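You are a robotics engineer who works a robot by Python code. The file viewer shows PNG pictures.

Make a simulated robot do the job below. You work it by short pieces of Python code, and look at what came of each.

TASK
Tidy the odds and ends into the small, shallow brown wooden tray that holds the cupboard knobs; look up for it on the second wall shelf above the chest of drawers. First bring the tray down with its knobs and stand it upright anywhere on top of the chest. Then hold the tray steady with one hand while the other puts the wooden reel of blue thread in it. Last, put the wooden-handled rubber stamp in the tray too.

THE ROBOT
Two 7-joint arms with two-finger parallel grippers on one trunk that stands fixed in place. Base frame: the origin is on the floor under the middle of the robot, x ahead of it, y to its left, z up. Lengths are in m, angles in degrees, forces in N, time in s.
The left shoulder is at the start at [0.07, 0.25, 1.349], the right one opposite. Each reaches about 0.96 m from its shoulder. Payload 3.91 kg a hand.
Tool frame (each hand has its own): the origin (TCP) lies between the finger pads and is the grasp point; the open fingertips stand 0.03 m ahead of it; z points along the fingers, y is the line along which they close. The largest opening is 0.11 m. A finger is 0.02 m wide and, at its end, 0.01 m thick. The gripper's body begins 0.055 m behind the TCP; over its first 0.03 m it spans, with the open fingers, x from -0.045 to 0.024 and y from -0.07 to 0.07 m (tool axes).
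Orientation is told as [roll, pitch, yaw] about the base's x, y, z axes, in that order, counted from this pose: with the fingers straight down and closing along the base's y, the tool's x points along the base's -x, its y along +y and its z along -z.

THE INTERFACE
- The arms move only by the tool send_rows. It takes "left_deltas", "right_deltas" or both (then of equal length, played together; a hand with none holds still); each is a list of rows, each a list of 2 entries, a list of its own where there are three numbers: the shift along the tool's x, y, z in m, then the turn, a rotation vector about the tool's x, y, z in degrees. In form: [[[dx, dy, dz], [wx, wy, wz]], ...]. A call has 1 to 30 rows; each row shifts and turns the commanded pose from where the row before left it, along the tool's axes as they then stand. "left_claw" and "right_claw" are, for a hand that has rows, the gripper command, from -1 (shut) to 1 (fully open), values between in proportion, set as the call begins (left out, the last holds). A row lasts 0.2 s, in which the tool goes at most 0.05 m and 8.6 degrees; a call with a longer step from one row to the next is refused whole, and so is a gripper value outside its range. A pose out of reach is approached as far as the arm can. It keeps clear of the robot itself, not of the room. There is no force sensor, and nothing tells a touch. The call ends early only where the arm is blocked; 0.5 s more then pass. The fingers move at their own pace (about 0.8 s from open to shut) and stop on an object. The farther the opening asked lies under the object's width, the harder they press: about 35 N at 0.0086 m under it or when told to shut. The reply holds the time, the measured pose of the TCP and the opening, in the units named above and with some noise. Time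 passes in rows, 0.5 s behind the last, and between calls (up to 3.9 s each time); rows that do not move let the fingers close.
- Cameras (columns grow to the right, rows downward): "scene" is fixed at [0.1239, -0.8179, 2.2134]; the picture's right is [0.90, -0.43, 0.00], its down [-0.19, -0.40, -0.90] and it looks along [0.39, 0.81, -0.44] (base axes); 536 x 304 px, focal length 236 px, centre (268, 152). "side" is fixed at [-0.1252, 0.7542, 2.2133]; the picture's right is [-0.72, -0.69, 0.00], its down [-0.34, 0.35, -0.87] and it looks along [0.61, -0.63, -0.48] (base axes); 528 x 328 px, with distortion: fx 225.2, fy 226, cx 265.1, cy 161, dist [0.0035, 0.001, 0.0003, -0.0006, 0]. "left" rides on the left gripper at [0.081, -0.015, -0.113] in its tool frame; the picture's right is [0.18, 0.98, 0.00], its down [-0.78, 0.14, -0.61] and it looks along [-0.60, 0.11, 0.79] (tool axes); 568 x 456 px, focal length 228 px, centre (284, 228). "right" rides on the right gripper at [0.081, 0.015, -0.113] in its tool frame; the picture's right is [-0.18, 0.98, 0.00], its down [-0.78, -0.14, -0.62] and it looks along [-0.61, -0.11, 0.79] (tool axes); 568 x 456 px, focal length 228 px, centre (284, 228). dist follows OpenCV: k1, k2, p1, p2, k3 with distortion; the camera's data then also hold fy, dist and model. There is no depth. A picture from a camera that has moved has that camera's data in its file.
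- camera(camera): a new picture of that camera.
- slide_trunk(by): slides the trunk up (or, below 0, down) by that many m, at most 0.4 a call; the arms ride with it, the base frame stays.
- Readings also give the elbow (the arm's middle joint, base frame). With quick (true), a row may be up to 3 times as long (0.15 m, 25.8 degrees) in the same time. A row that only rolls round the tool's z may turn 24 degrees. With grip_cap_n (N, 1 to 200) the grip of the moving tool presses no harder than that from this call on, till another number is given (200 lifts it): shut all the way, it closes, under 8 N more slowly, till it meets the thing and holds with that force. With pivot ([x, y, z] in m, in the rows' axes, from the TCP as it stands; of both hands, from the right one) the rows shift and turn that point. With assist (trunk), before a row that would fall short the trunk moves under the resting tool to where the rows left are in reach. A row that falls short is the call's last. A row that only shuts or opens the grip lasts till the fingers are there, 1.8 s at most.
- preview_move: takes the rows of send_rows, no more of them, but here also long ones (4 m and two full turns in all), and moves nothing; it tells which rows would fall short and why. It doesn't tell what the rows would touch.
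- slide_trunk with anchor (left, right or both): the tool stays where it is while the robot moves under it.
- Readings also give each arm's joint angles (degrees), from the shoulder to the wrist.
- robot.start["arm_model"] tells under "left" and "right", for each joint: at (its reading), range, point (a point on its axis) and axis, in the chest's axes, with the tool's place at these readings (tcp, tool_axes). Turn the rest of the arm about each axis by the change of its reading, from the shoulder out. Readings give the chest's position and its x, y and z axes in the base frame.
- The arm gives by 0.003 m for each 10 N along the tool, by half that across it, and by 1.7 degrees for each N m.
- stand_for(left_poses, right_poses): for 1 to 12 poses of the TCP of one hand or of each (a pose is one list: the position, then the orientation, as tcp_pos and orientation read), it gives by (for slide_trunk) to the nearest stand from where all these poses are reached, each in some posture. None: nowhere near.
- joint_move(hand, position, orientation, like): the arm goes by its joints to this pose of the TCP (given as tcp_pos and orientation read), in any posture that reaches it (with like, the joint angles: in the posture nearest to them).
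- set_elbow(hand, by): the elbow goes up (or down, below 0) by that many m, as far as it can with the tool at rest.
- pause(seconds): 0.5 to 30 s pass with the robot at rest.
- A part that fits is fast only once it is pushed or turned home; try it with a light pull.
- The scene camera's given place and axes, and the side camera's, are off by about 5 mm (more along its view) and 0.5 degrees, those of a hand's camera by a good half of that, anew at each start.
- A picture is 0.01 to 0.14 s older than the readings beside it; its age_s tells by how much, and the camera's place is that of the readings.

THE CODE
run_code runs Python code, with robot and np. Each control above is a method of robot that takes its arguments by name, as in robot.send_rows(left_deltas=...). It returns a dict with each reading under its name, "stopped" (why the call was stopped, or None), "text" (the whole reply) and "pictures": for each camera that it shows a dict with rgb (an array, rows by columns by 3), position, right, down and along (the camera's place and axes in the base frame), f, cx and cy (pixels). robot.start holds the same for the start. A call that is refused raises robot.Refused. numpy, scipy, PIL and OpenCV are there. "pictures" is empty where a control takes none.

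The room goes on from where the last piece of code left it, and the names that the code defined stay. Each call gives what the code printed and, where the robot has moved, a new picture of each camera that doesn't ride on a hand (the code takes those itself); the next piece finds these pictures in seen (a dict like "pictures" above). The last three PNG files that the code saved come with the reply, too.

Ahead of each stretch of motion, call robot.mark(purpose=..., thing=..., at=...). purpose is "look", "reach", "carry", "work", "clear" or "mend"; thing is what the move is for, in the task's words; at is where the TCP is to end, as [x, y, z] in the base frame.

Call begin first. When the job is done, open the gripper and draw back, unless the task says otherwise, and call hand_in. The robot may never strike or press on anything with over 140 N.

Request:
begin()

```text
The code runs in /workdir/runs/start0.
time: 0.0
left_tcp_pos: [0.4752, 0.2502, 1.7057]
left_orientation: [0.1, -0.1, 0.1]
left_width: 0.1098
left_joint angles: [168.6, 17.9, -146.2, 63.0, -23.6, 115.1, -158.5]
left_elbow: [0.1591, 0.3631, 1.7243]
right_tcp_pos: [0.5838, -0.1199, 1.5187]
right_orientation: [0.0, 0.0, 0.0]
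right_width: 0.11
right_joint angles: [121.3, 23.6, -82.9, 74.5, -65.6, 115.2, -121.6]
right_elbow: [0.3888, -0.3906, 1.5462]
trunk travel left (down, up): [-0.784, 0.156]
chest position: [0.0048, -0.0007, 1.3495]
chest axes: [[1.0, 0.0, -0.0035], [0.0, 1.0, -0.0002], [0.0035, 0.0002, 1.0]]
at 0 s; pictures: scene, side
```

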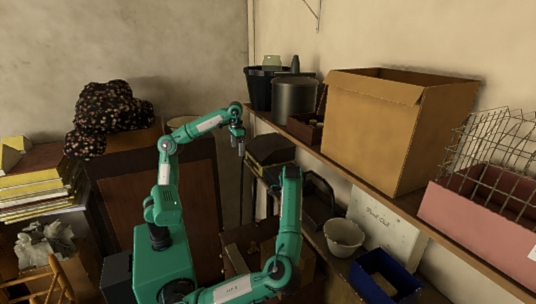

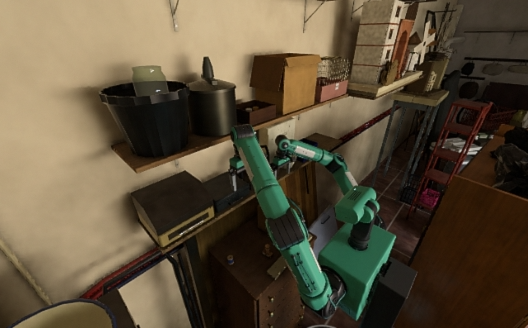

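```python
from PIL import Image
import cv2, json
print(robot.start.keys())
print({k:v for k,v in robot.start.items() if k not in('pictures','text')})
P={}
def save(p,name,s=2,crop=None):
    a=p['rgb'] if isinstance(p,dict) else p
    im=Image.fromarray(np.asarray(a).astype('uint8'))
    if crop: im=im.crop(crop)
    im=im.resize((int(im.width*s),int(im.height*s)),Image.LANCZOS); im.save(name)
for c in ['scene','side','left','right']:
    r=robot.camera(camera=c); P[c]=r['pictures'][c]
    print(c,{k:v for k,v in P[c].items() if k!='rgb'})
save(P['scene'],'scene.png',3); save(P['left'],'left.png',2); save(P['right'],'right.png',2)
```

```text
dict_keys(['stopped', 'text', 'time', 'left_tcp_pos', 'left_orientation', 'left_width', 'left_joint angles', 'left_elbow', 'right_tcp_pos', 'right_orientation', 'right_width', 'right_joint angles', 'right_elbow', 'trunk travel left (down, up)', 'chest position', 'chest axes', 'pictures', 'arm_model'])
{'stopped': None, 'time': 0.0, 'left_tcp_pos': [0.4752, 0.2502, 1.7057], 'left_orientation': [0.1, -0.1, 0.1], 'left_width': 0.1098, 'left_joint angles': [168.6, 17.9, -146.2, 63.0, -23.6, 115.1, -158.5], 'left_elbow': [0.1591, 0.3631, 1.7243], 'right_tcp_pos': [0.5838, -0.1199, 1.5187], 'right_orientation': [0.0, 0.0, 0.0], 'right_width': 0.11, 'right_joint angles': [121.3, 23.6, -82.9, 74.5, -65.6, 115.2, -121.6], 'right_elbow': [0.3888, -0.3906, 1.5462], 'trunk travel left (down, up)': [-0.784, 0.156], 'chest position': [0.0048, -0.0007, 1.3495], 'chest axes': [[1.0, 0.0, -0.0035], [0.0, 1.0, -0.0002], [0.0035, 0.0002, 1.0]], 'arm_model': {'left': {'at': [168.61, 17.94, -146.16, 62.98, -23.58, 115.14, -158.47], 'range': [[-66.0, 170.0], [-23.0, 147.0], [-147.0, 147.0], [2.0, 144.0], [-164.0, 164.0], [-115.0, 115.0], [-172.0, 172.0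]], 'point': [[0.0653, 0.1742, 0.0006], [0.0653, 0.2498, 0.0006], [0.0874, 0.2867, 0.1126], [0.1561, 0.3623, 0.3741], [0.2511, 0.3333, 0.4416], [0.4623, 0.2498, 0.5498], [0.4627, 0.2498, 0.4948]], 'axis': [[0.0, -1.0, -0.0002], [-0.981, 0.0, 0.1941], [-0.1847, -0.3079, -0.9333], [0.4966, 0.7903, -0.359], [-0.8394, 0.3321, -0.4302], [0.3668, 0.9303, 0.0023], [-0.0063, 0.0, 1.0]], 'slides': [False, False, False, False, False, False, False], 'tcp': [0.4635, 0.2498, 0.3598], 'tool_axes': [[-1.0, -0.0001, -0.0063], [-0.0001, 1.0, 0.0], [0.0063, 0.0, -1.0]]}, 'right': {'at': [121.32, 23.57, -82.9, 74.5, -65.58, 115.18, -121.64], 'range': [[-66.0, 170.0], [-23.0, 147.0], [-147.0, 147.0], [2.0, 144.0], [-164.0, 164.0], [-115.0, 115.0], [-172.0, 172.0]], 'point': [[0.0653, -0.1746, 0.0005], [0.0653, -0.2502, 0.0005], [0.159, -0.2982, 0.058], [0.3833, -0.392, 0.1984], [0.4528, -0.3134, 0.2568], [0.5717, -0.1198, 0.3649], [0.5721, -0.1198, 0.3099]], 'axis': [[0.0, -1.0, -0.0002], [0.5228, 0.0001, -0.8525], [0.7813, -0.3999, 0.4791], [-0.5609, -0.1134, 0.8201], [0.4725, 0.7696, 0.4295], [-0.8509, 0.5253, -0.0052], [0.0068, 0.0012, -1.0]], 'slides': [False, False, False, False, False, False, False], 'tcp': [0.573, -0.1196, 0.1749], 'tool_axes': [[-1.0, 0.0008, -0.0068], [0.0007, 1.0, 0.0012], [0.0068, 0.0012, -1.0]]}}}
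scene {'position': array([ 0.1239, -0.8179,  2.2134]), 'right': array([ 0.9012, -0.4333,  0.    ]), 'down': array([-0.1924, -0.4002, -0.896 ]), 'along': array([ 0.3883,  0.8075, -0.4441]), 'f': 235.5, 'cx': 268.0, 'cy': 152.0, 'age_s': 0.091}
side {'position': array([-0.1252,  0.7542,  2.2133]), 'right': array([-0.7196, -0.6944,  0.    ]), 'down': array([-0.3368,  0.3489, -0.8745]), 'along': array([ 0.6073, -0.6293, -0.4849]), 'f': 225.2, 'cx': 265.1, 'cy': 161.0, 'fy': 226.0, 'dist': array([ 0.0035,  0.001 ,  0.0003, -0.0006,  0.    ]), 'model': 'radial', 'age_s': 0.093}
left {'position': array([0.395 , 0.2363, 1.8164]), 'right': array([-0.1776,  0.9841, -0.    ]), 'down': array([0.776, 0.14 , 0.615]), 'along': array([ 0.6052,  0.1092, -0.7886]), 'f': 227.7, 'cx': 284.0, 'cy': 228.0, 'age_s': 0.025}
right {'position': array([ 0.5024, -0.1044,  1.632 ]), 'right': array([1.787e-01, 9.839e-01, 8.000e-04]), 'down': array([ 0.7756, -0.1415,  0.6152]), 'along': array([ 0.6054, -0.1093, -0.7883]), 'f': 227.7, 'cx': 284.0, 'cy': 228.0, 'age_s': 0.023}
at 0 s; pictures: scene.png, left.png, right.png
```

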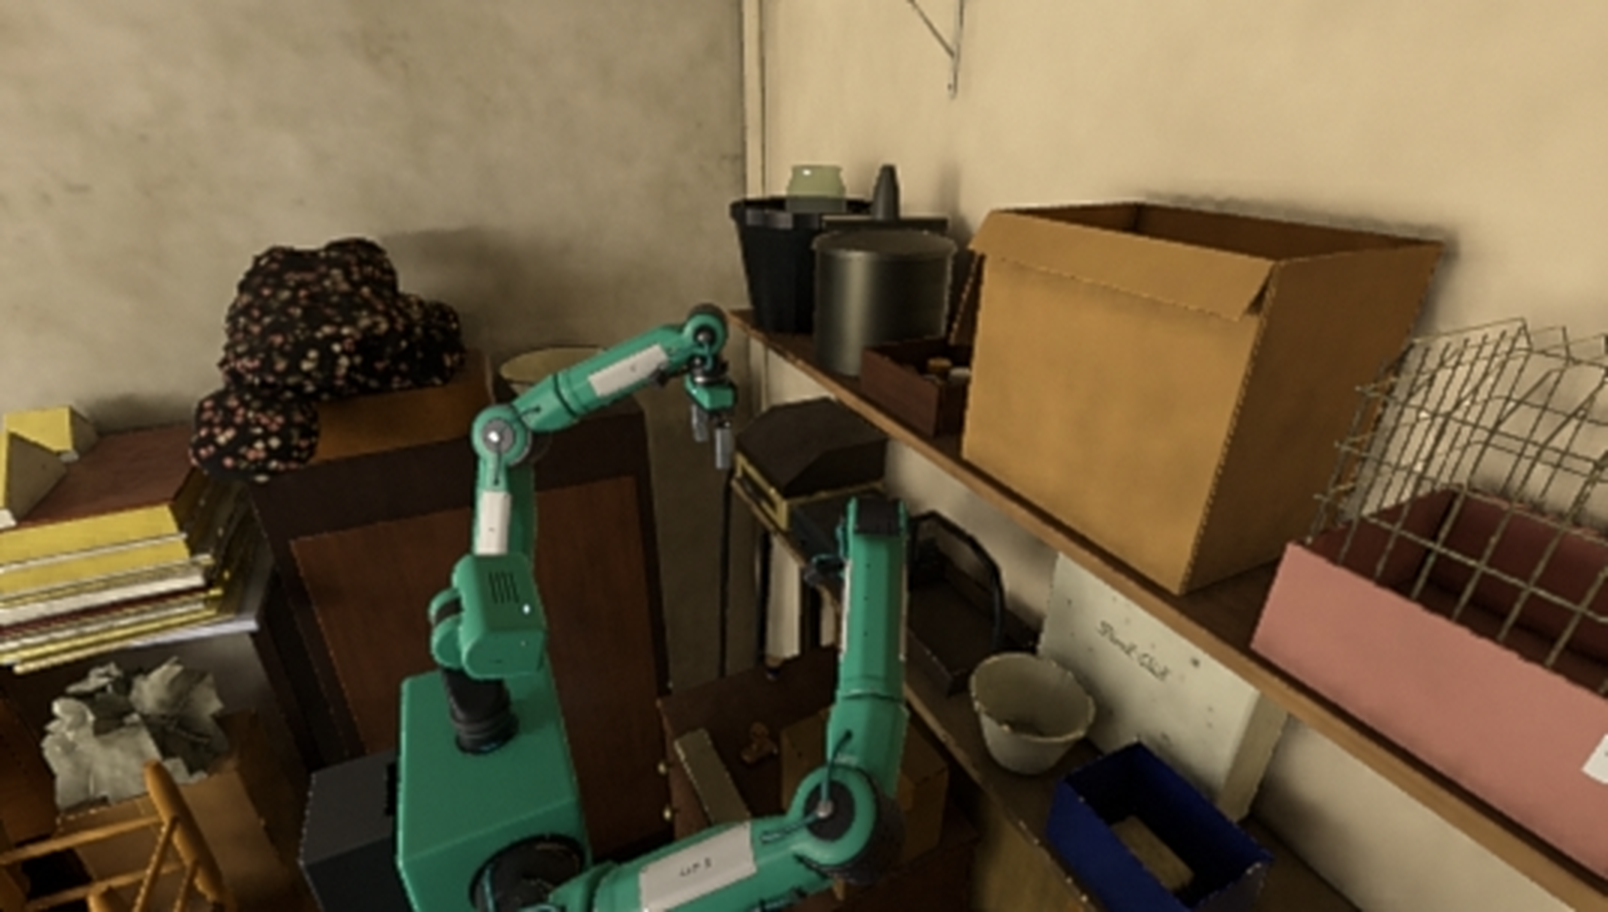

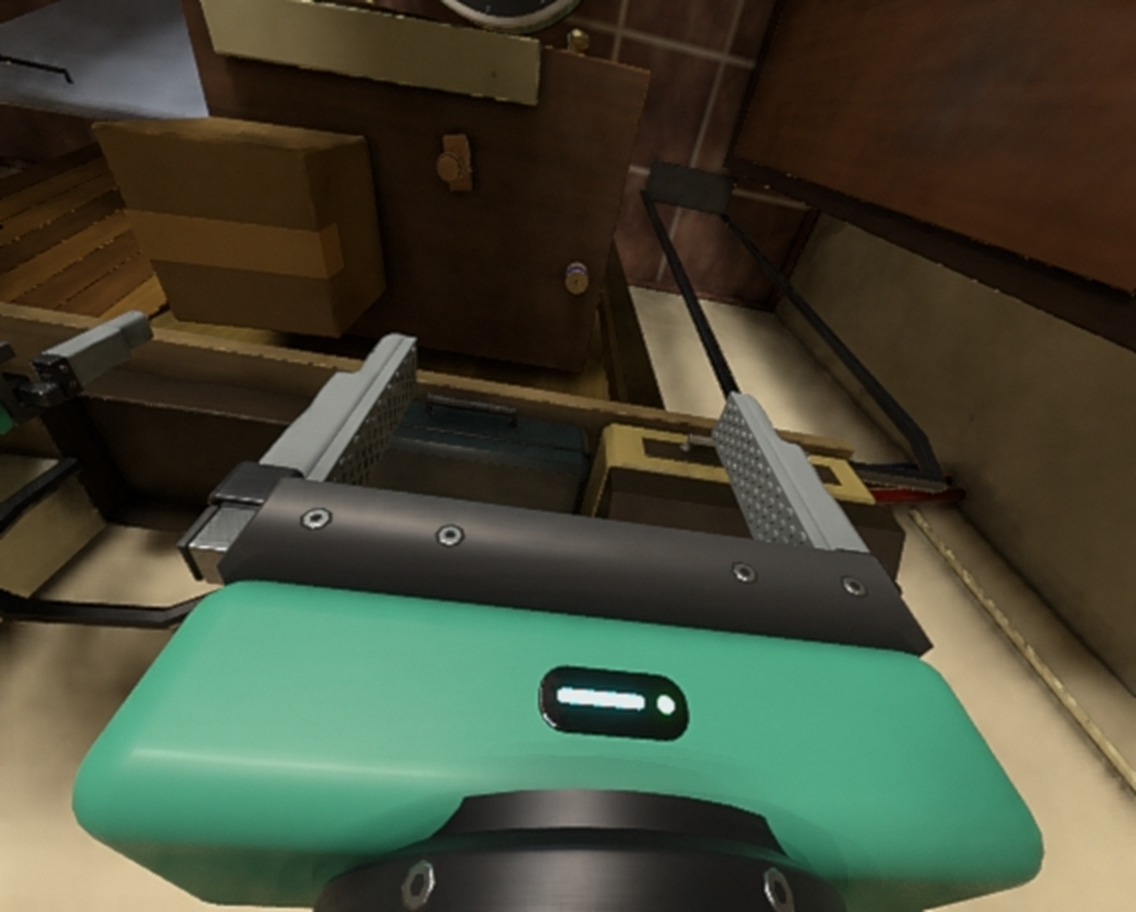

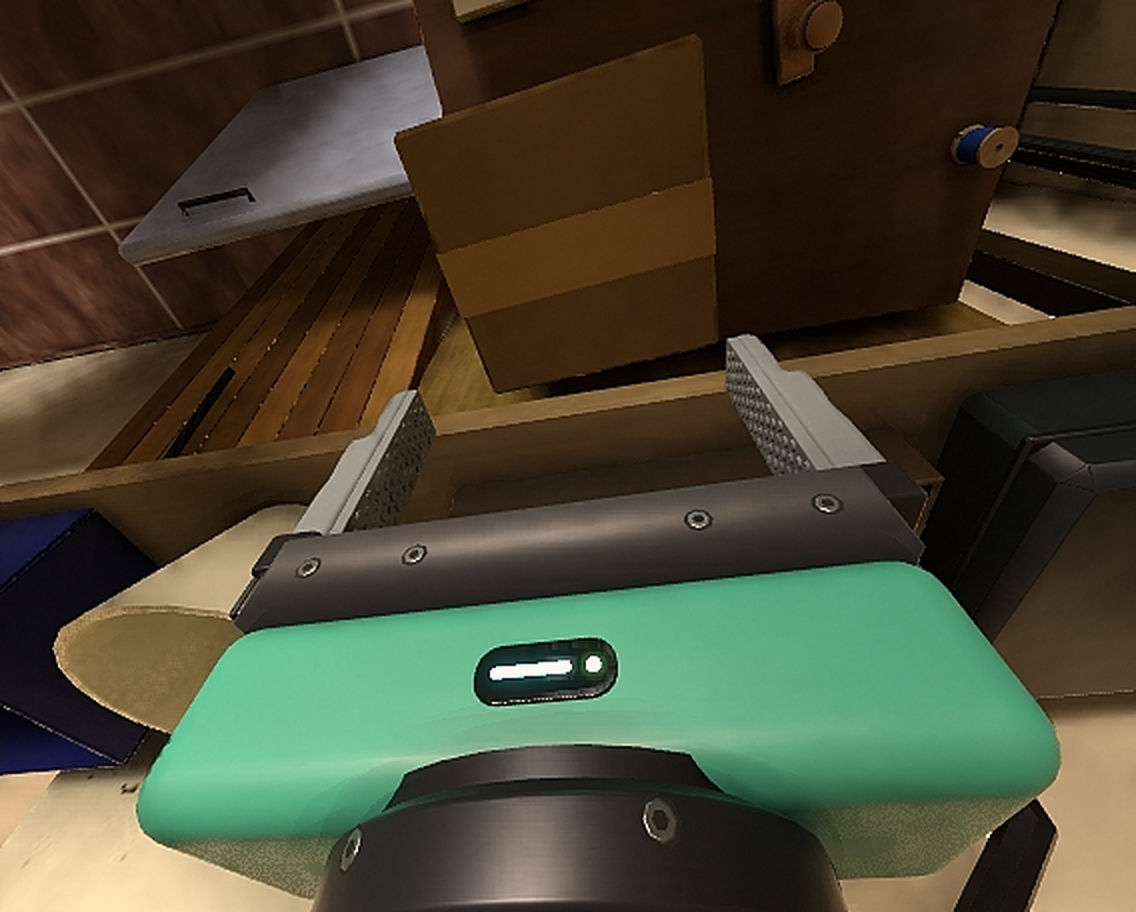

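```python
def avg(c,n=6):
    ps=[robot.camera(camera=c)['pictures'][c] for i in range(n)]
    p=dict(ps[-1]); p['rgb']=np.mean([q['rgb'].astype(float) for q in ps],0); return p
for c in ['scene','side','left','right']: P[c]=avg(c)
def zoom(p,name,box,s=8,gam=0.6,grid=10):
    from PIL import ImageDraw
    a=(np.clip(np.asarray(p['rgb'],float)/255,0,1)**gam*255).astype('uint8')
    im=Image.fromarray(a).crop(box); im=im.resize((im.width*s,im.height*s),Image.BICUBIC)
    d=ImageDraw.Draw(im)
    if grid:
        for x in range((box[0]//grid+1)*grid,box[2],grid):
            X=(x-box[0]+.5)*s; d.line([(X,0),(X,8)],fill=(0,255,255)); d.text((X+2,8),str(x),fill=(0,255,255))
            for y in range((box[1]//grid+1)*grid,box[3],grid):
                Y=(y-box[1]+.5)*s; d.ellipse([X-1,Y-1,X+1,Y+1],fill=(0,255,255))
        for y in range((box[1]//grid+1)*grid,box[3],grid):
            Y=(y-box[1]+.5)*s; d.line([(0,Y),(8,Y)],fill=(0,255,255)); d.text((10,Y-4),str(y),fill=(0,255,255))
    im.save(name)
save(P['side'],'side.png',3)
zoom(P['scene'],'z1.png',(260,80,350,170),11)
zoom(P['side'],'z2.png',(210,70,310,160),11)
```

```text
at 0 s; pictures: side.png, z1.png, z2.png
```

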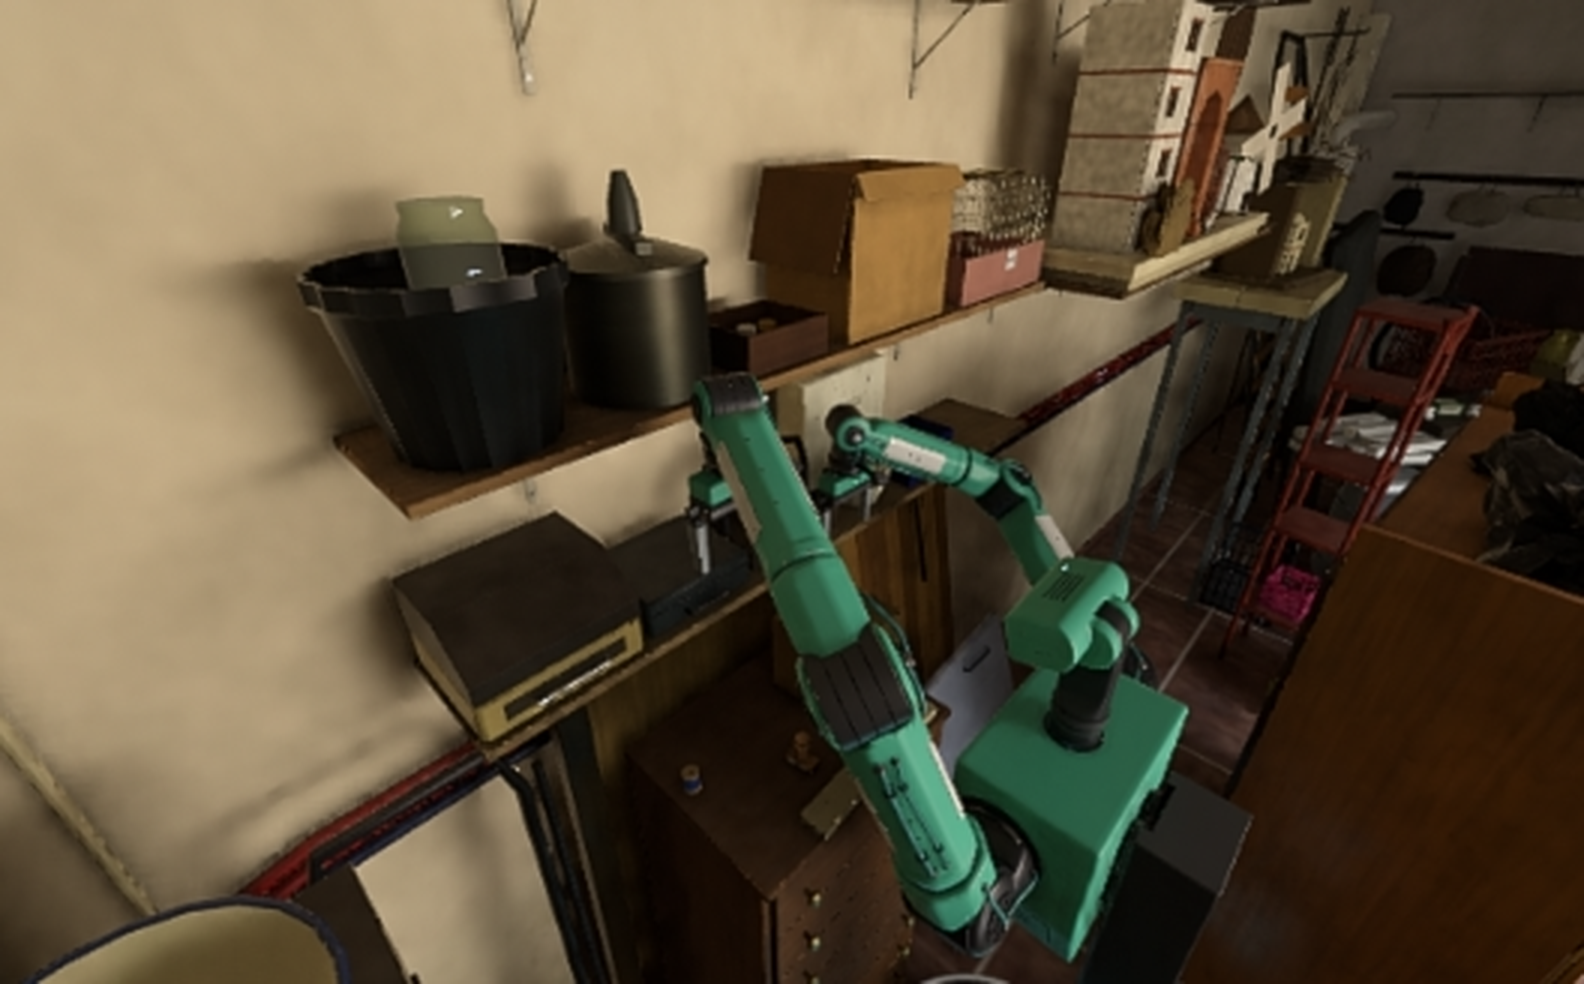

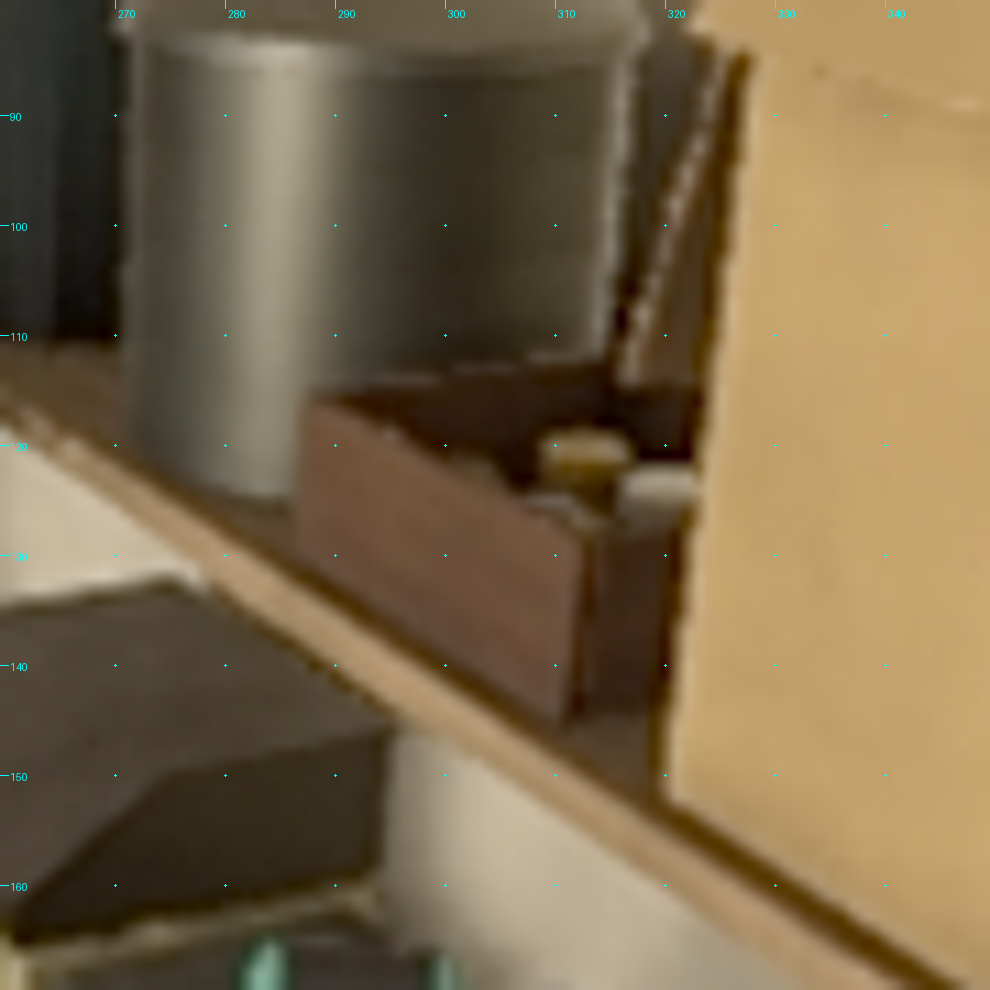

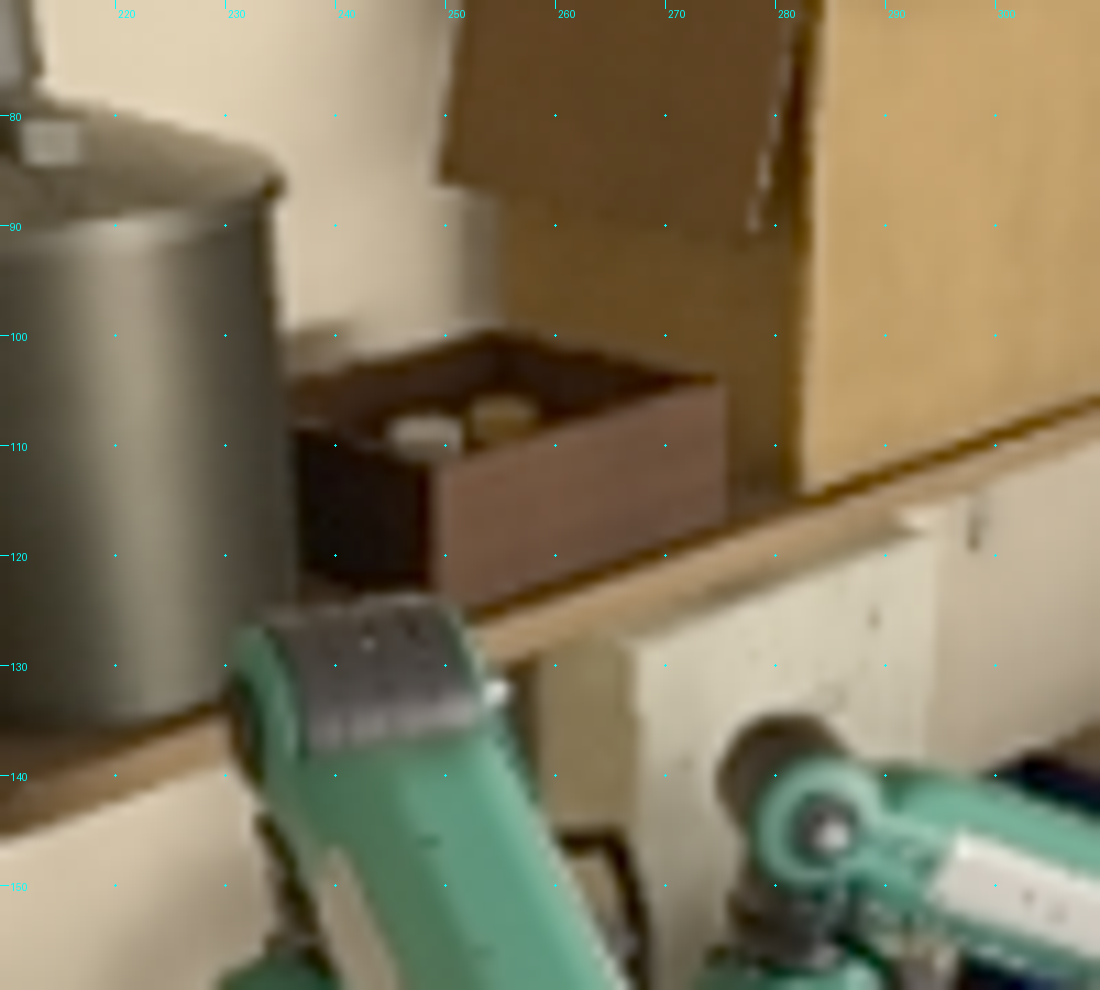

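```python
def ray(p,u,v):
    fx=p['f']; fy=p.get('fy',fx)
    x=(u+.5-p['cx'])/fx; y=(v+.5-p['cy'])/fy
    if 'dist' in p:
        q=cv2.undistortPoints(np.array([[[x,y]]]),np.eye(3),np.array(p['dist']))[0,0]; x,y=q
    d=np.array(p['along'])+x*np.array(p['right'])+y*np.array(p['down'])
    return np.array(p['position']),d/np.linalg.norm(d)
def proj(p,X):
    X=np.atleast_2d(X)-np.array(p['position'])
    z=X@p['along']; x=X@p['right']/z; y=X@p['down']/z
    if 'dist' in p:
        k1,k2,p1,p2,k3=p['dist']; r2=x*x+y*y; k=1+k1*r2+k2*r2**2+k3*r2**3
        x,y=x*k+2*p1*x*y+p2*(r2+2*x*x), y*k+p1*(r2+2*y*y)+2*p2*x*y
    return np.c_[x*p['f']+p['cx']-.5,y*p.get('fy',p['f'])+p['cy']-.5]
def tri(*obs):
    A=np.zeros((3,3));b=np.zeros(3);rs=[ray(*o) for o in obs]
    for o,d in rs:
        M=np.eye(3)-np.outer(d,d);A+=M;b+=M@o
    X=np.linalg.solve(A,b)
    return X.round(4),[round(float(np.linalg.norm(np.cross(X-o,d))),4) for o,d in rs]
def onp(p,u,v,val,ax=2):
    o,d=ray(p,u,v); return (o+d*(val-o[ax])/d[ax]).round(4)
S,D,L,R_=P['scene'],P['side'],P['left'],P['right']
print('FLt',tri((S,287.3,115.8),(D,249,111.5)))
print('FRt',tri((S,312.7,128.3),(D,275.5,104)))
print('FRb',tri((S,311,145),(D,275.5,117)))
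print('FLb',tri((S,286,130),(D,249,126.5)))
print('box FLb',tri((S,320,152),(D,282.5,114.5)))
print('reel top',tri((L,288,141),(R_,498.5,73),(D,230,257)))
print('stamp top',tri((L,224,83),(R_,411,12),(D,266.5,246)))
zoom(P['left'],'z1.png',(30,0,340,200),4,grid=20)
zoom(P['right'],'z2.png',(180,0,568,200),3,grid=20)
zoom(P['side'],'z3.png',(195,200,330,328),8)
```

```text
FLt (array([0.6456, 0.0578, 1.8947]), [0.0063, 0.0063])
FRt (array([ 0.6475, -0.1305,  1.8963]), [0.0034, 0.0034])
FRb (array([ 0.646 , -0.1315,  1.8266]), [0.0033, 0.0033])
FLb (array([0.6443, 0.0627, 1.8238]), [0.0048, 0.0048])
box FLb (array([ 0.6458, -0.1915,  1.8248]), [0.0054, 0.0054])
reel top (array([0.6042, 0.2829, 1.1246]), [0.0047, 0.003, 0.0034])
stamp top (array([0.4897, 0.0998, 1.1499]), [0.0053, 0.003, 0.0028])
at 0 s; pictures: z1.png, z2.png, z3.png
```

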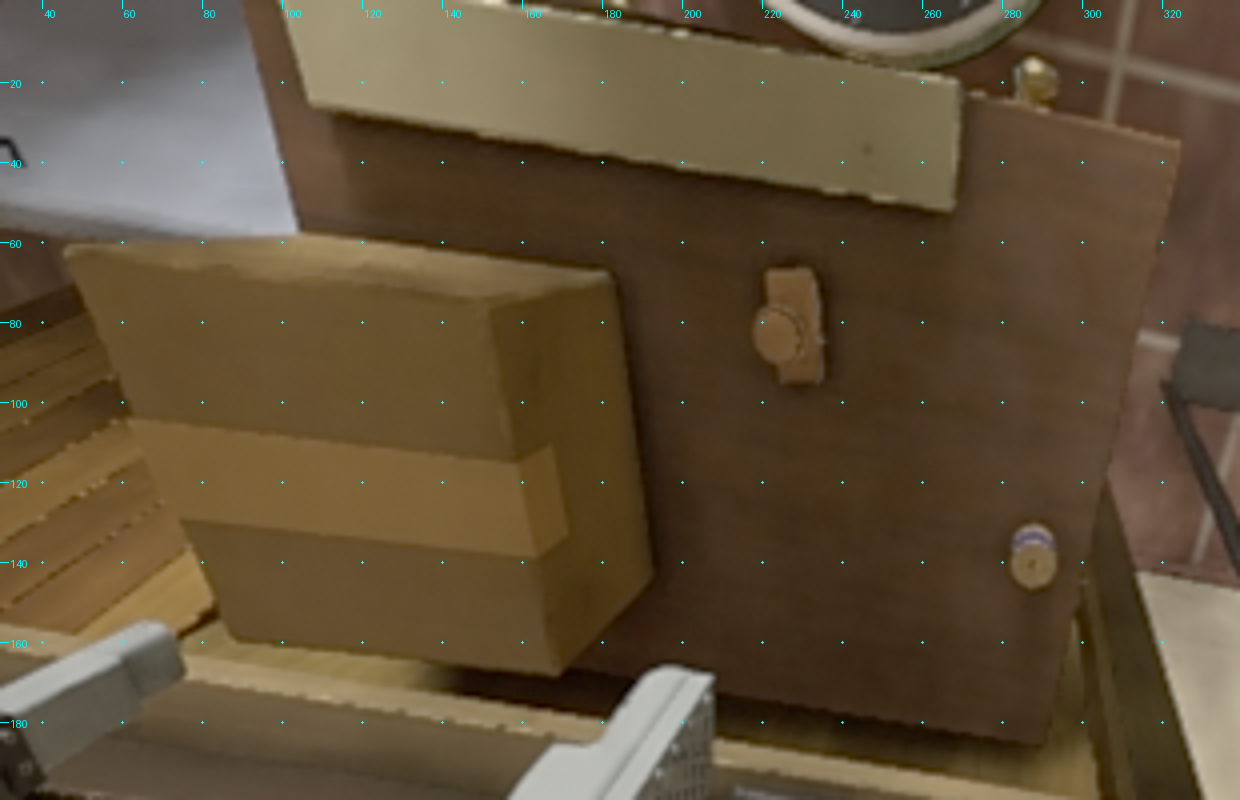

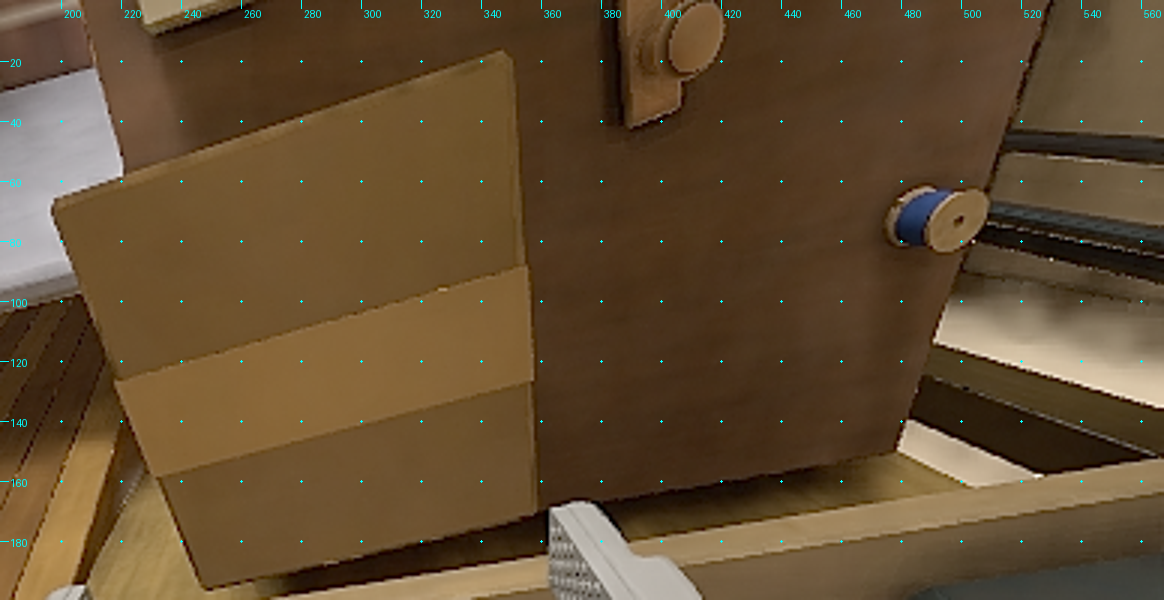

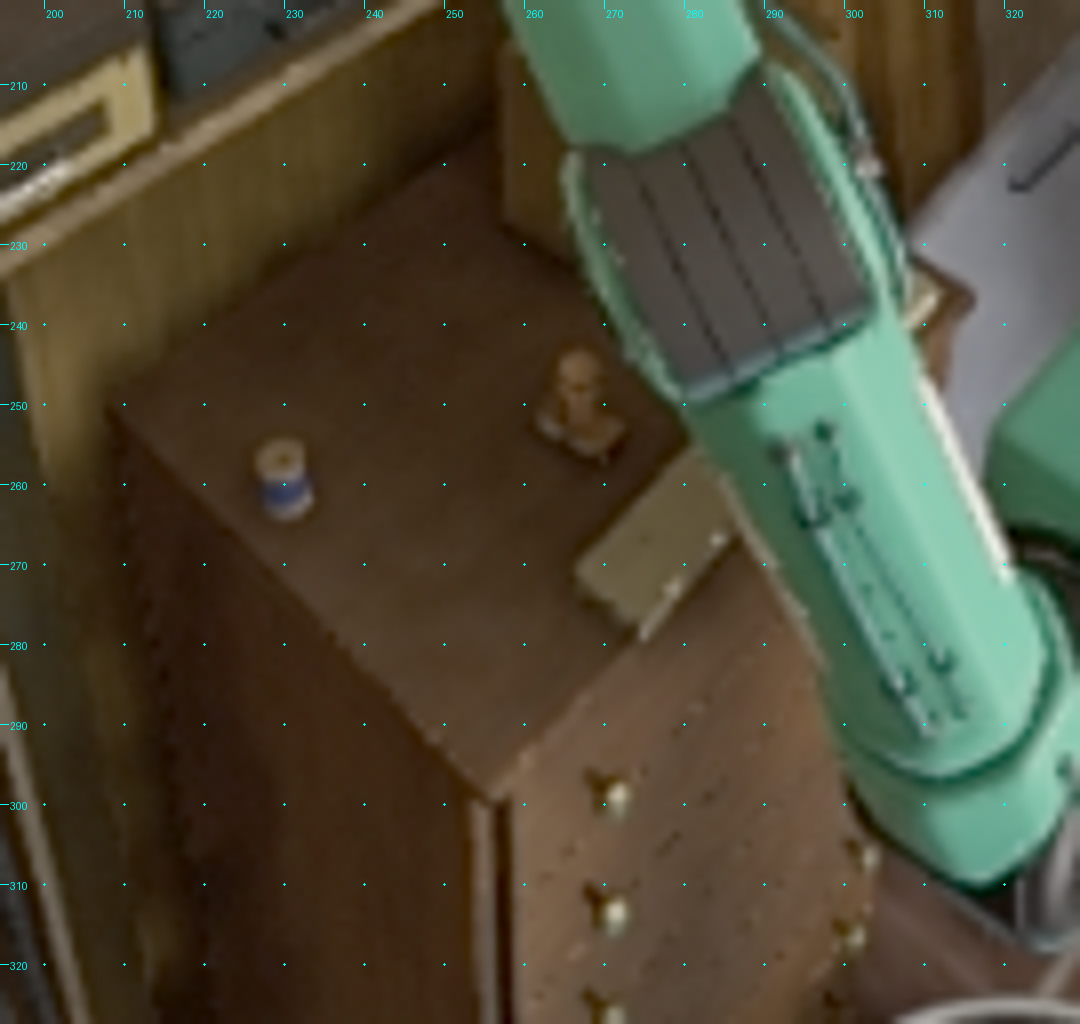

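```python
print('chest BL',tri((L,290.5,185),(R_,478,150),(D,208,250)))
print('chest FL',tri((L,324.5,35.5),(D,255.5,299.5)))
zc=1.083
for n,uv in dict(BL=(290.5,185),FL=(324.5,35.5),plankBL=(268,52),plankBR=(107,26),cartonFLb=(182,67),cartonBLb=(192.5,143),stampF=(227,67),stampB=(230,95),reelb=(288,135),Rside=(104,57)).items(): print(n,onp(L,*uv,zc))
print('carton top FL',tri((L,151,75),(R_,350,19)))
print('carton top BL',tri((L,168,168),(R_,358,170)))
print('carton top FR',tri((L,46,63),(R_,197,69)))
print('carton top BR',tri((L,87,158.5),(R_,247,196)))
print('plank BR',tri((L,107,26),(R_,231,10)))
print('plank BL',tri((L,268,52),(D,266.5,271)))
# lower shelf edge
print('lower shelf left end',tri((L,427,223),(D,162,254)))
for z in (1.35,1.38,1.40,1.42,1.44):
    print(z,onp(L,427,223,z),onp(L,100,176,z),onp(R_,566,152.5,z),onp(R_,0,244,z),onp(D,162,252,z),onp(S,300,227,z))
# tray back corner
print('tray BRt',onp(D,254.5,99.8,1.8955), 'left wall',onp(S,314,112,1.8955),onp(D,236.5,108,1.8955),'back wall',onp(D,236,104.3,1.8955))
print('flap',tri((S,316.5,114.5),(D,278,90.5)))
print('flap back',onp(D,249.5,86,1.97),onp(D,249.5,86,1.92))
print('box top FL',tri((S,330,70.5),(D,285,58)))
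print('shelf left end',onp(D,137,170,1.825),onp(D,112,146.5,1.825),onp(S,242,103,1.825))
zoom(P['scene'],'z1.png',(200,30,400,200),6)
zoom(P['side'],'z2.png',(130,40,330,200),6)
zoom(P['scene'],'z3.png',(200,130,400,304),6)
```

```text
chest BL (array([0.7685, 0.3248, 1.0824]), [0.0051, 0.0057, 0.0034])
chest FL (array([0.3487, 0.3289, 1.0887]), [0.0016, 0.0016])
BL [0.7643 0.3283 1.083 ]
FL [0.3495 0.3308 1.083 ]
plankBL [0.4061 0.1981 1.083 ]
plankBR [ 0.4259 -0.1915  1.083 ]
cartonFLb [ 0.4774 -0.0206  1.083 ]
cartonBLb [ 0.675  -0.0061  1.083 ]
stampF [0.4564 0.0961 1.083 ]
stampB [0.52   0.1061 1.083 ]
reelb [0.5973 0.287  1.083 ]
Rside [ 0.4914 -0.2166  1.083 ]
carton top FL (array([ 0.4852, -0.0207,  1.261 ]), [0.0029, 0.0029])
carton top BL (array([ 0.6801, -0.0094,  1.2702]), [0.0016, 0.0016])
carton top FR (array([ 0.5002, -0.2226,  1.26  ]), [0.0016, 0.0016])
carton top BR (array([ 0.6955, -0.2079,  1.2647]), [0.0038, 0.0038])
plank BR (array([ 0.4292, -0.1849,  1.0912]), [0.004, 0.004])
plank BL (array([0.4031, 0.1972, 1.1154]), [0.0037, 0.0037])
lower shelf left end (array([0.6284, 0.5948, 1.4176]), [0.0041, 0.0041])
1.35 [0.6734 0.6595 1.35  ] [ 0.683  -0.1234  1.35  ] [0.6652 0.2255 1.35  ] [ 0.6687 -0.6135  1.35  ] [0.6971 0.5761 1.35  ] [ 0.6563 -0.0867  1.35  ]
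1.38 [0.6555 0.6323 1.38  ] [ 0.6645 -0.1003  1.38  ] [0.6479 0.1904 1.38  ] [ 0.651  -0.5594  1.38  ] [0.6685 0.5823 1.38  ] [ 0.6378 -0.1121  1.38  ]
1.4 [0.6435 0.6142 1.4   ] [ 0.6521 -0.0849  1.4   ] [0.6364 0.167  1.4   ] [ 0.6392 -0.5233  1.4   ] [0.6494 0.5864 1.4   ] [ 0.6255 -0.129   1.4   ]
1.42 [0.6316 0.596  1.42  ] [ 0.6398 -0.0694  1.42  ] [0.6248 0.1436 1.42  ] [ 0.6274 -0.4872  1.42  ] [0.6304 0.5906 1.42  ] [ 0.6131 -0.1459  1.42  ]
1.44 [0.6197 0.5779 1.44  ] [ 0.6274 -0.054   1.44  ] [0.6133 0.1202 1.44  ] [ 0.6156 -0.4511  1.44  ] [0.6113 0.5947 1.44  ] [ 0.6008 -0.1629  1.44  ]
tray BRt [ 0.8026 -0.1252  1.8955] left wall [0.7715 0.0358 1.8955] [0.7491 0.0507 1.8955] back wall [0.8044 0.0081 1.8955]
flap (array([ 0.6465, -0.1478,  1.9593]), [0.0067, 0.0067])
flap back [ 0.823 -0.109  1.97 ] [ 1.0178 -0.2864  1.92  ]
box top FL (array([ 0.6473, -0.1919,  2.1129]), [0.0021, 0.0021])
shelf left end [0.6194 0.5888 1.825 ] [0.8793 0.5903 1.825 ] [0.6182 0.5839 1.825 ]
at 0 s; pictures: z1.png, z2.png, z3.png
```

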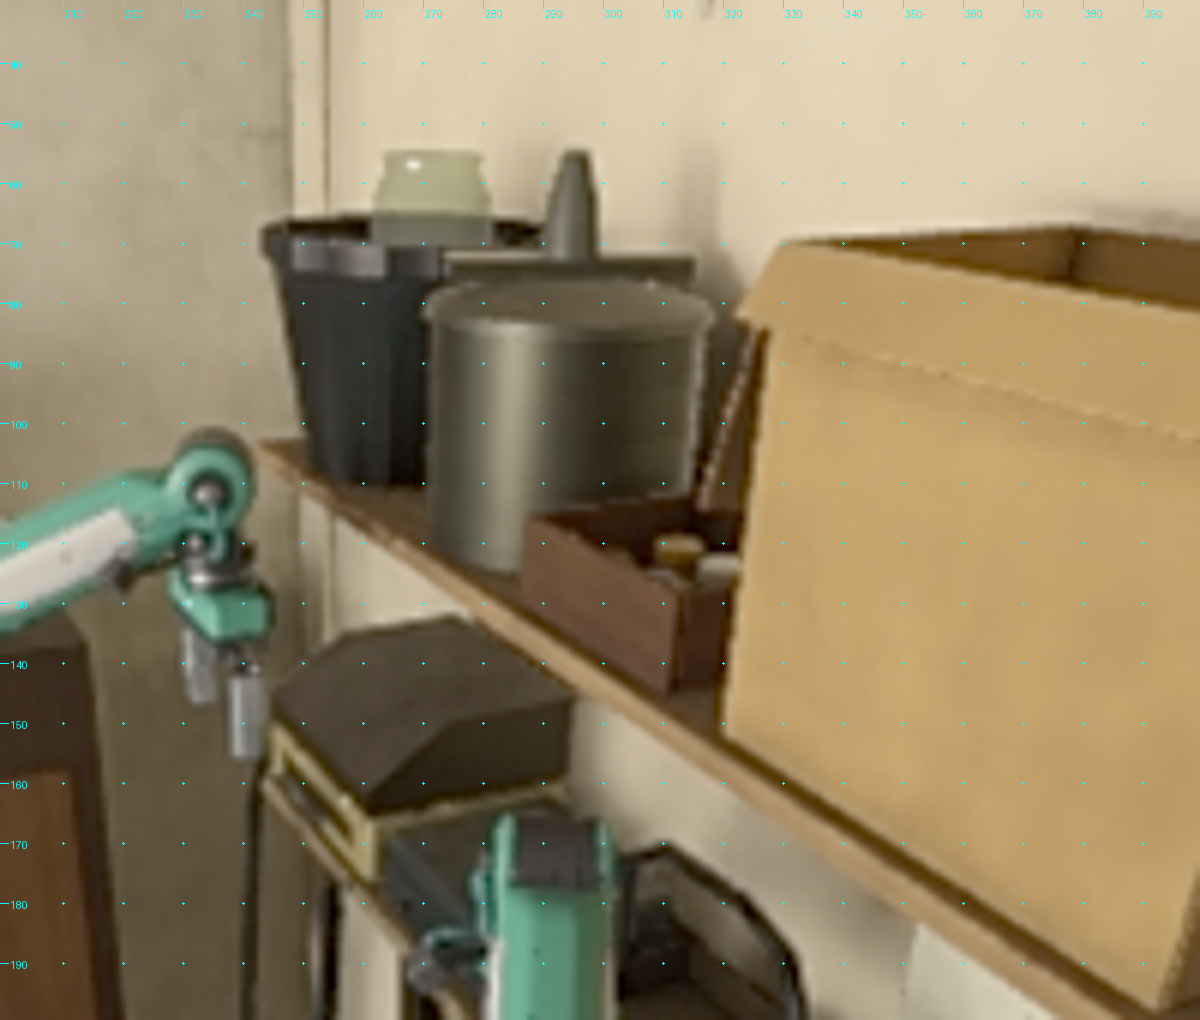

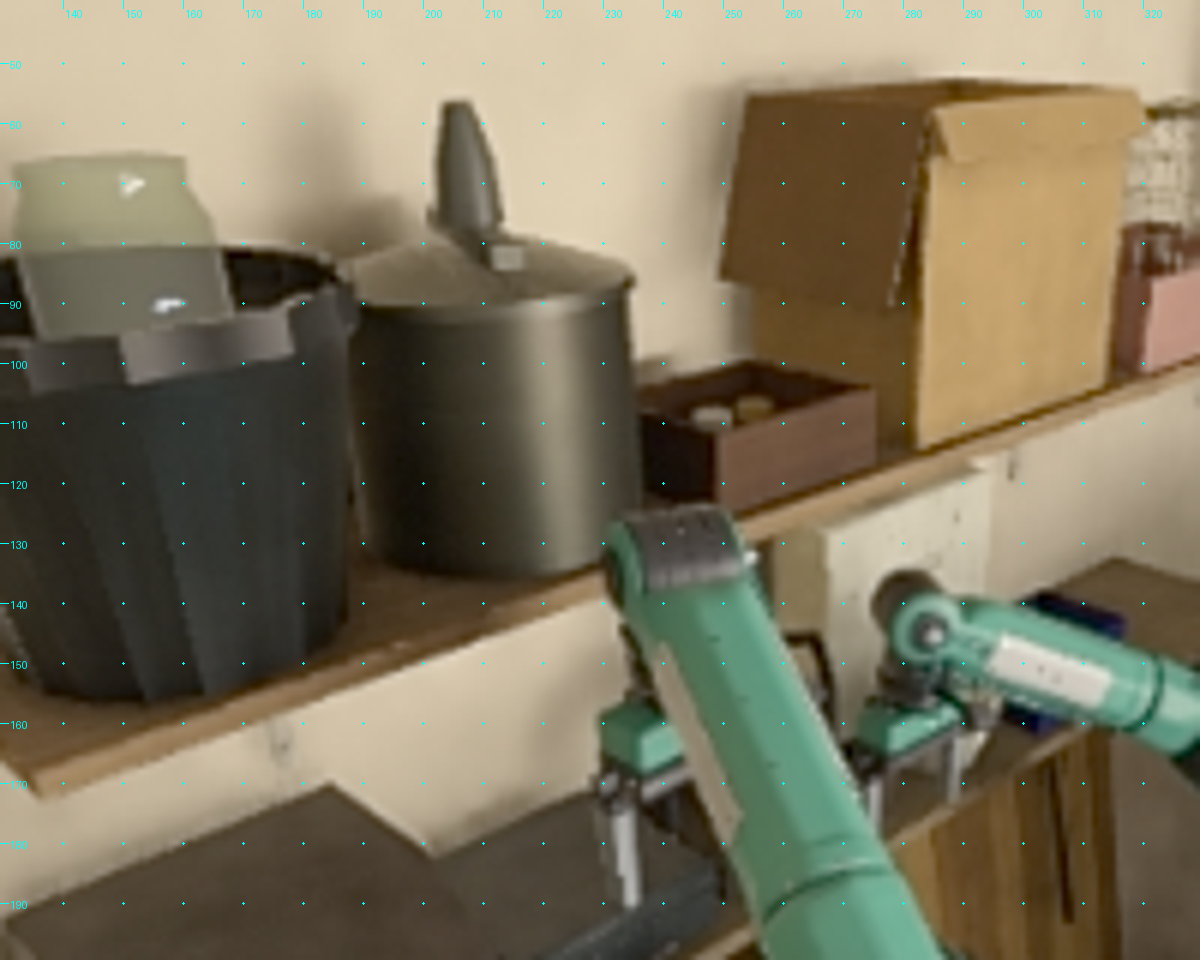

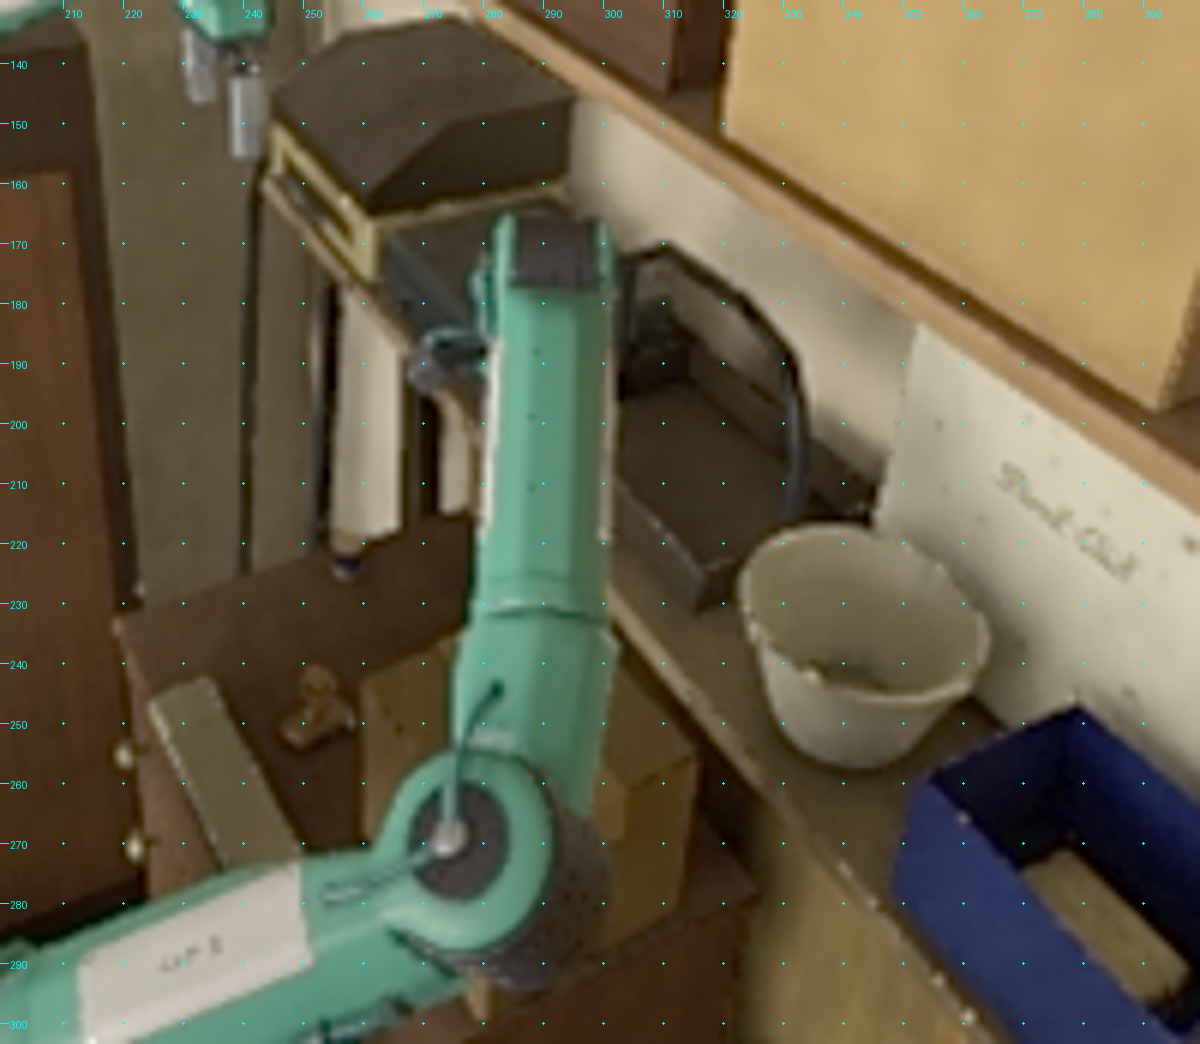

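```python
from scipy.spatial.transform import Rotation as Rot, Slerp
from scipy.optimize import least_squares
R0=np.diag([-1.,1,-1])
def ori2R(o): return Rot.from_euler('xyz',o,degrees=True).as_matrix()@R0
def R2ori(R): return Rot.from_matrix(R@R0.T).as_euler('xyz',degrees=True)
# pot cylinder from silhouettes
sil=[(S,271.3,100),(S,315.6,100),(S,270.8,115),(S,316.6,90),(D,189,120),(D,235.4,110),(D,234.5,95)]
def f(q):
    r=[]
    for p,u,v in sil:
        o,d=ray(p,u,v); d2=d[:2]/np.linalg.norm(d[:2]); w=q[:2]-o[:2]
        r.append(abs(d2[0]*w[1]-d2[1]*w[0])-q[2])
    return r
s=least_squares(f,[.74,.19,.1]); print('pot',s.x,np.round(s.fun,4))
print('pot bottom',onp(S,283,124.7,1.825),onp(D,215,135.5,1.825),onp(D,200,134,1.825),onp(D,227,134,1.825))
for z in (2.0,2.02,2.04): print('pot rim',z,onp(S,293,85.5,z),onp(D,212,91,z))
print('handle bar',tri((S,274,73),(D,214,82.5)))
print('front flap',tri((S,322.5,82),(D,287,67)))
# hand geometry from left camera
st=robot.start
Rl=ori2R(st['left_orientation']); pl=np.array(st['left_tcp_pos'])
Lt=dict(L); Lt['position']=Rl.T@(L['position']-pl)
for k in('right','down','along'): Lt[k]=Rl.T@L[k]
print({k:np.round(Lt[k],4) for k in('position','right','down','along')})
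for n,uv,x in [('tipL',(207,169),.01),('tipR',(366,197),.01),('railL',(141,239),.024),('railR',(436,277),.024),('railL2',(111,291),.024),('railR2',(465,324),.024),('bodyL',(112,294),.03),('bodyR',(460,329),.03),('bodyL2',(38,400),.03),('bodyR2',(521,425),.03),('fingL base',(128,231),.01),('carriage',(90,274),.01)]:
    print(n,onp(Lt,*uv,x,0))
zoom(P['scene'],'z1.png',(205,90,265,165),13)
zoom(P['side'],'z2.png',(220,120,310,200),12)
```

```text
pot [0.75359912 0.1919028  0.10947118] [ 0.0012  0.0016  0.0032  0.002  -0.0036 -0.0023 -0.0021]
pot bottom [0.6569 0.1181 1.825 ] [0.678 0.239 1.825] [0.741  0.2758 1.825 ] [0.6536 0.1913 1.825 ]
pot rim 2.0 [0.7208 0.1471 2.    ] [0.7421 0.1871 2.    ]
pot rim 2.02 [0.6648 0.0567 2.02  ] [0.6608 0.2403 2.02  ]
pot rim 2.04 [ 0.6089 -0.0338  2.04  ] [0.5795 0.2935 2.04  ]
handle bar (array([0.6607, 0.2268, 2.0502]), [0.0004, 0.0004])
front flap (array([ 0.6271, -0.1852,  2.0758]), [0.0003, 0.0003])
{'position': array([ 0.08  , -0.0136, -0.1109]), 'right': array([0.1759, 0.9844, 0.0014]), 'down': array([-0.7773,  0.1397, -0.6134]), 'along': array([-0.604 ,  0.1068,  0.7898])}
tipL [ 0.01   -0.0528  0.0322]
tipR [0.01   0.0578 0.0292]
railL [ 0.024  -0.0509 -0.0545]
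railR [ 0.024   0.0545 -0.0546]
railL2 [ 0.024  -0.0488 -0.0746]
railR2 [ 0.024   0.0536 -0.0734]
bodyL [ 0.03   -0.0444 -0.0792]
bodyR [ 0.03    0.0437 -0.0791]
bodyL2 [ 0.03   -0.0443 -0.0992]
bodyR2 [ 0.03    0.0438 -0.099 ]
fingL base [ 0.01   -0.0672 -0.0367]
carriage [ 0.01   -0.0674 -0.0599]
at 0 s; pictures: z1.png, z2.png
```

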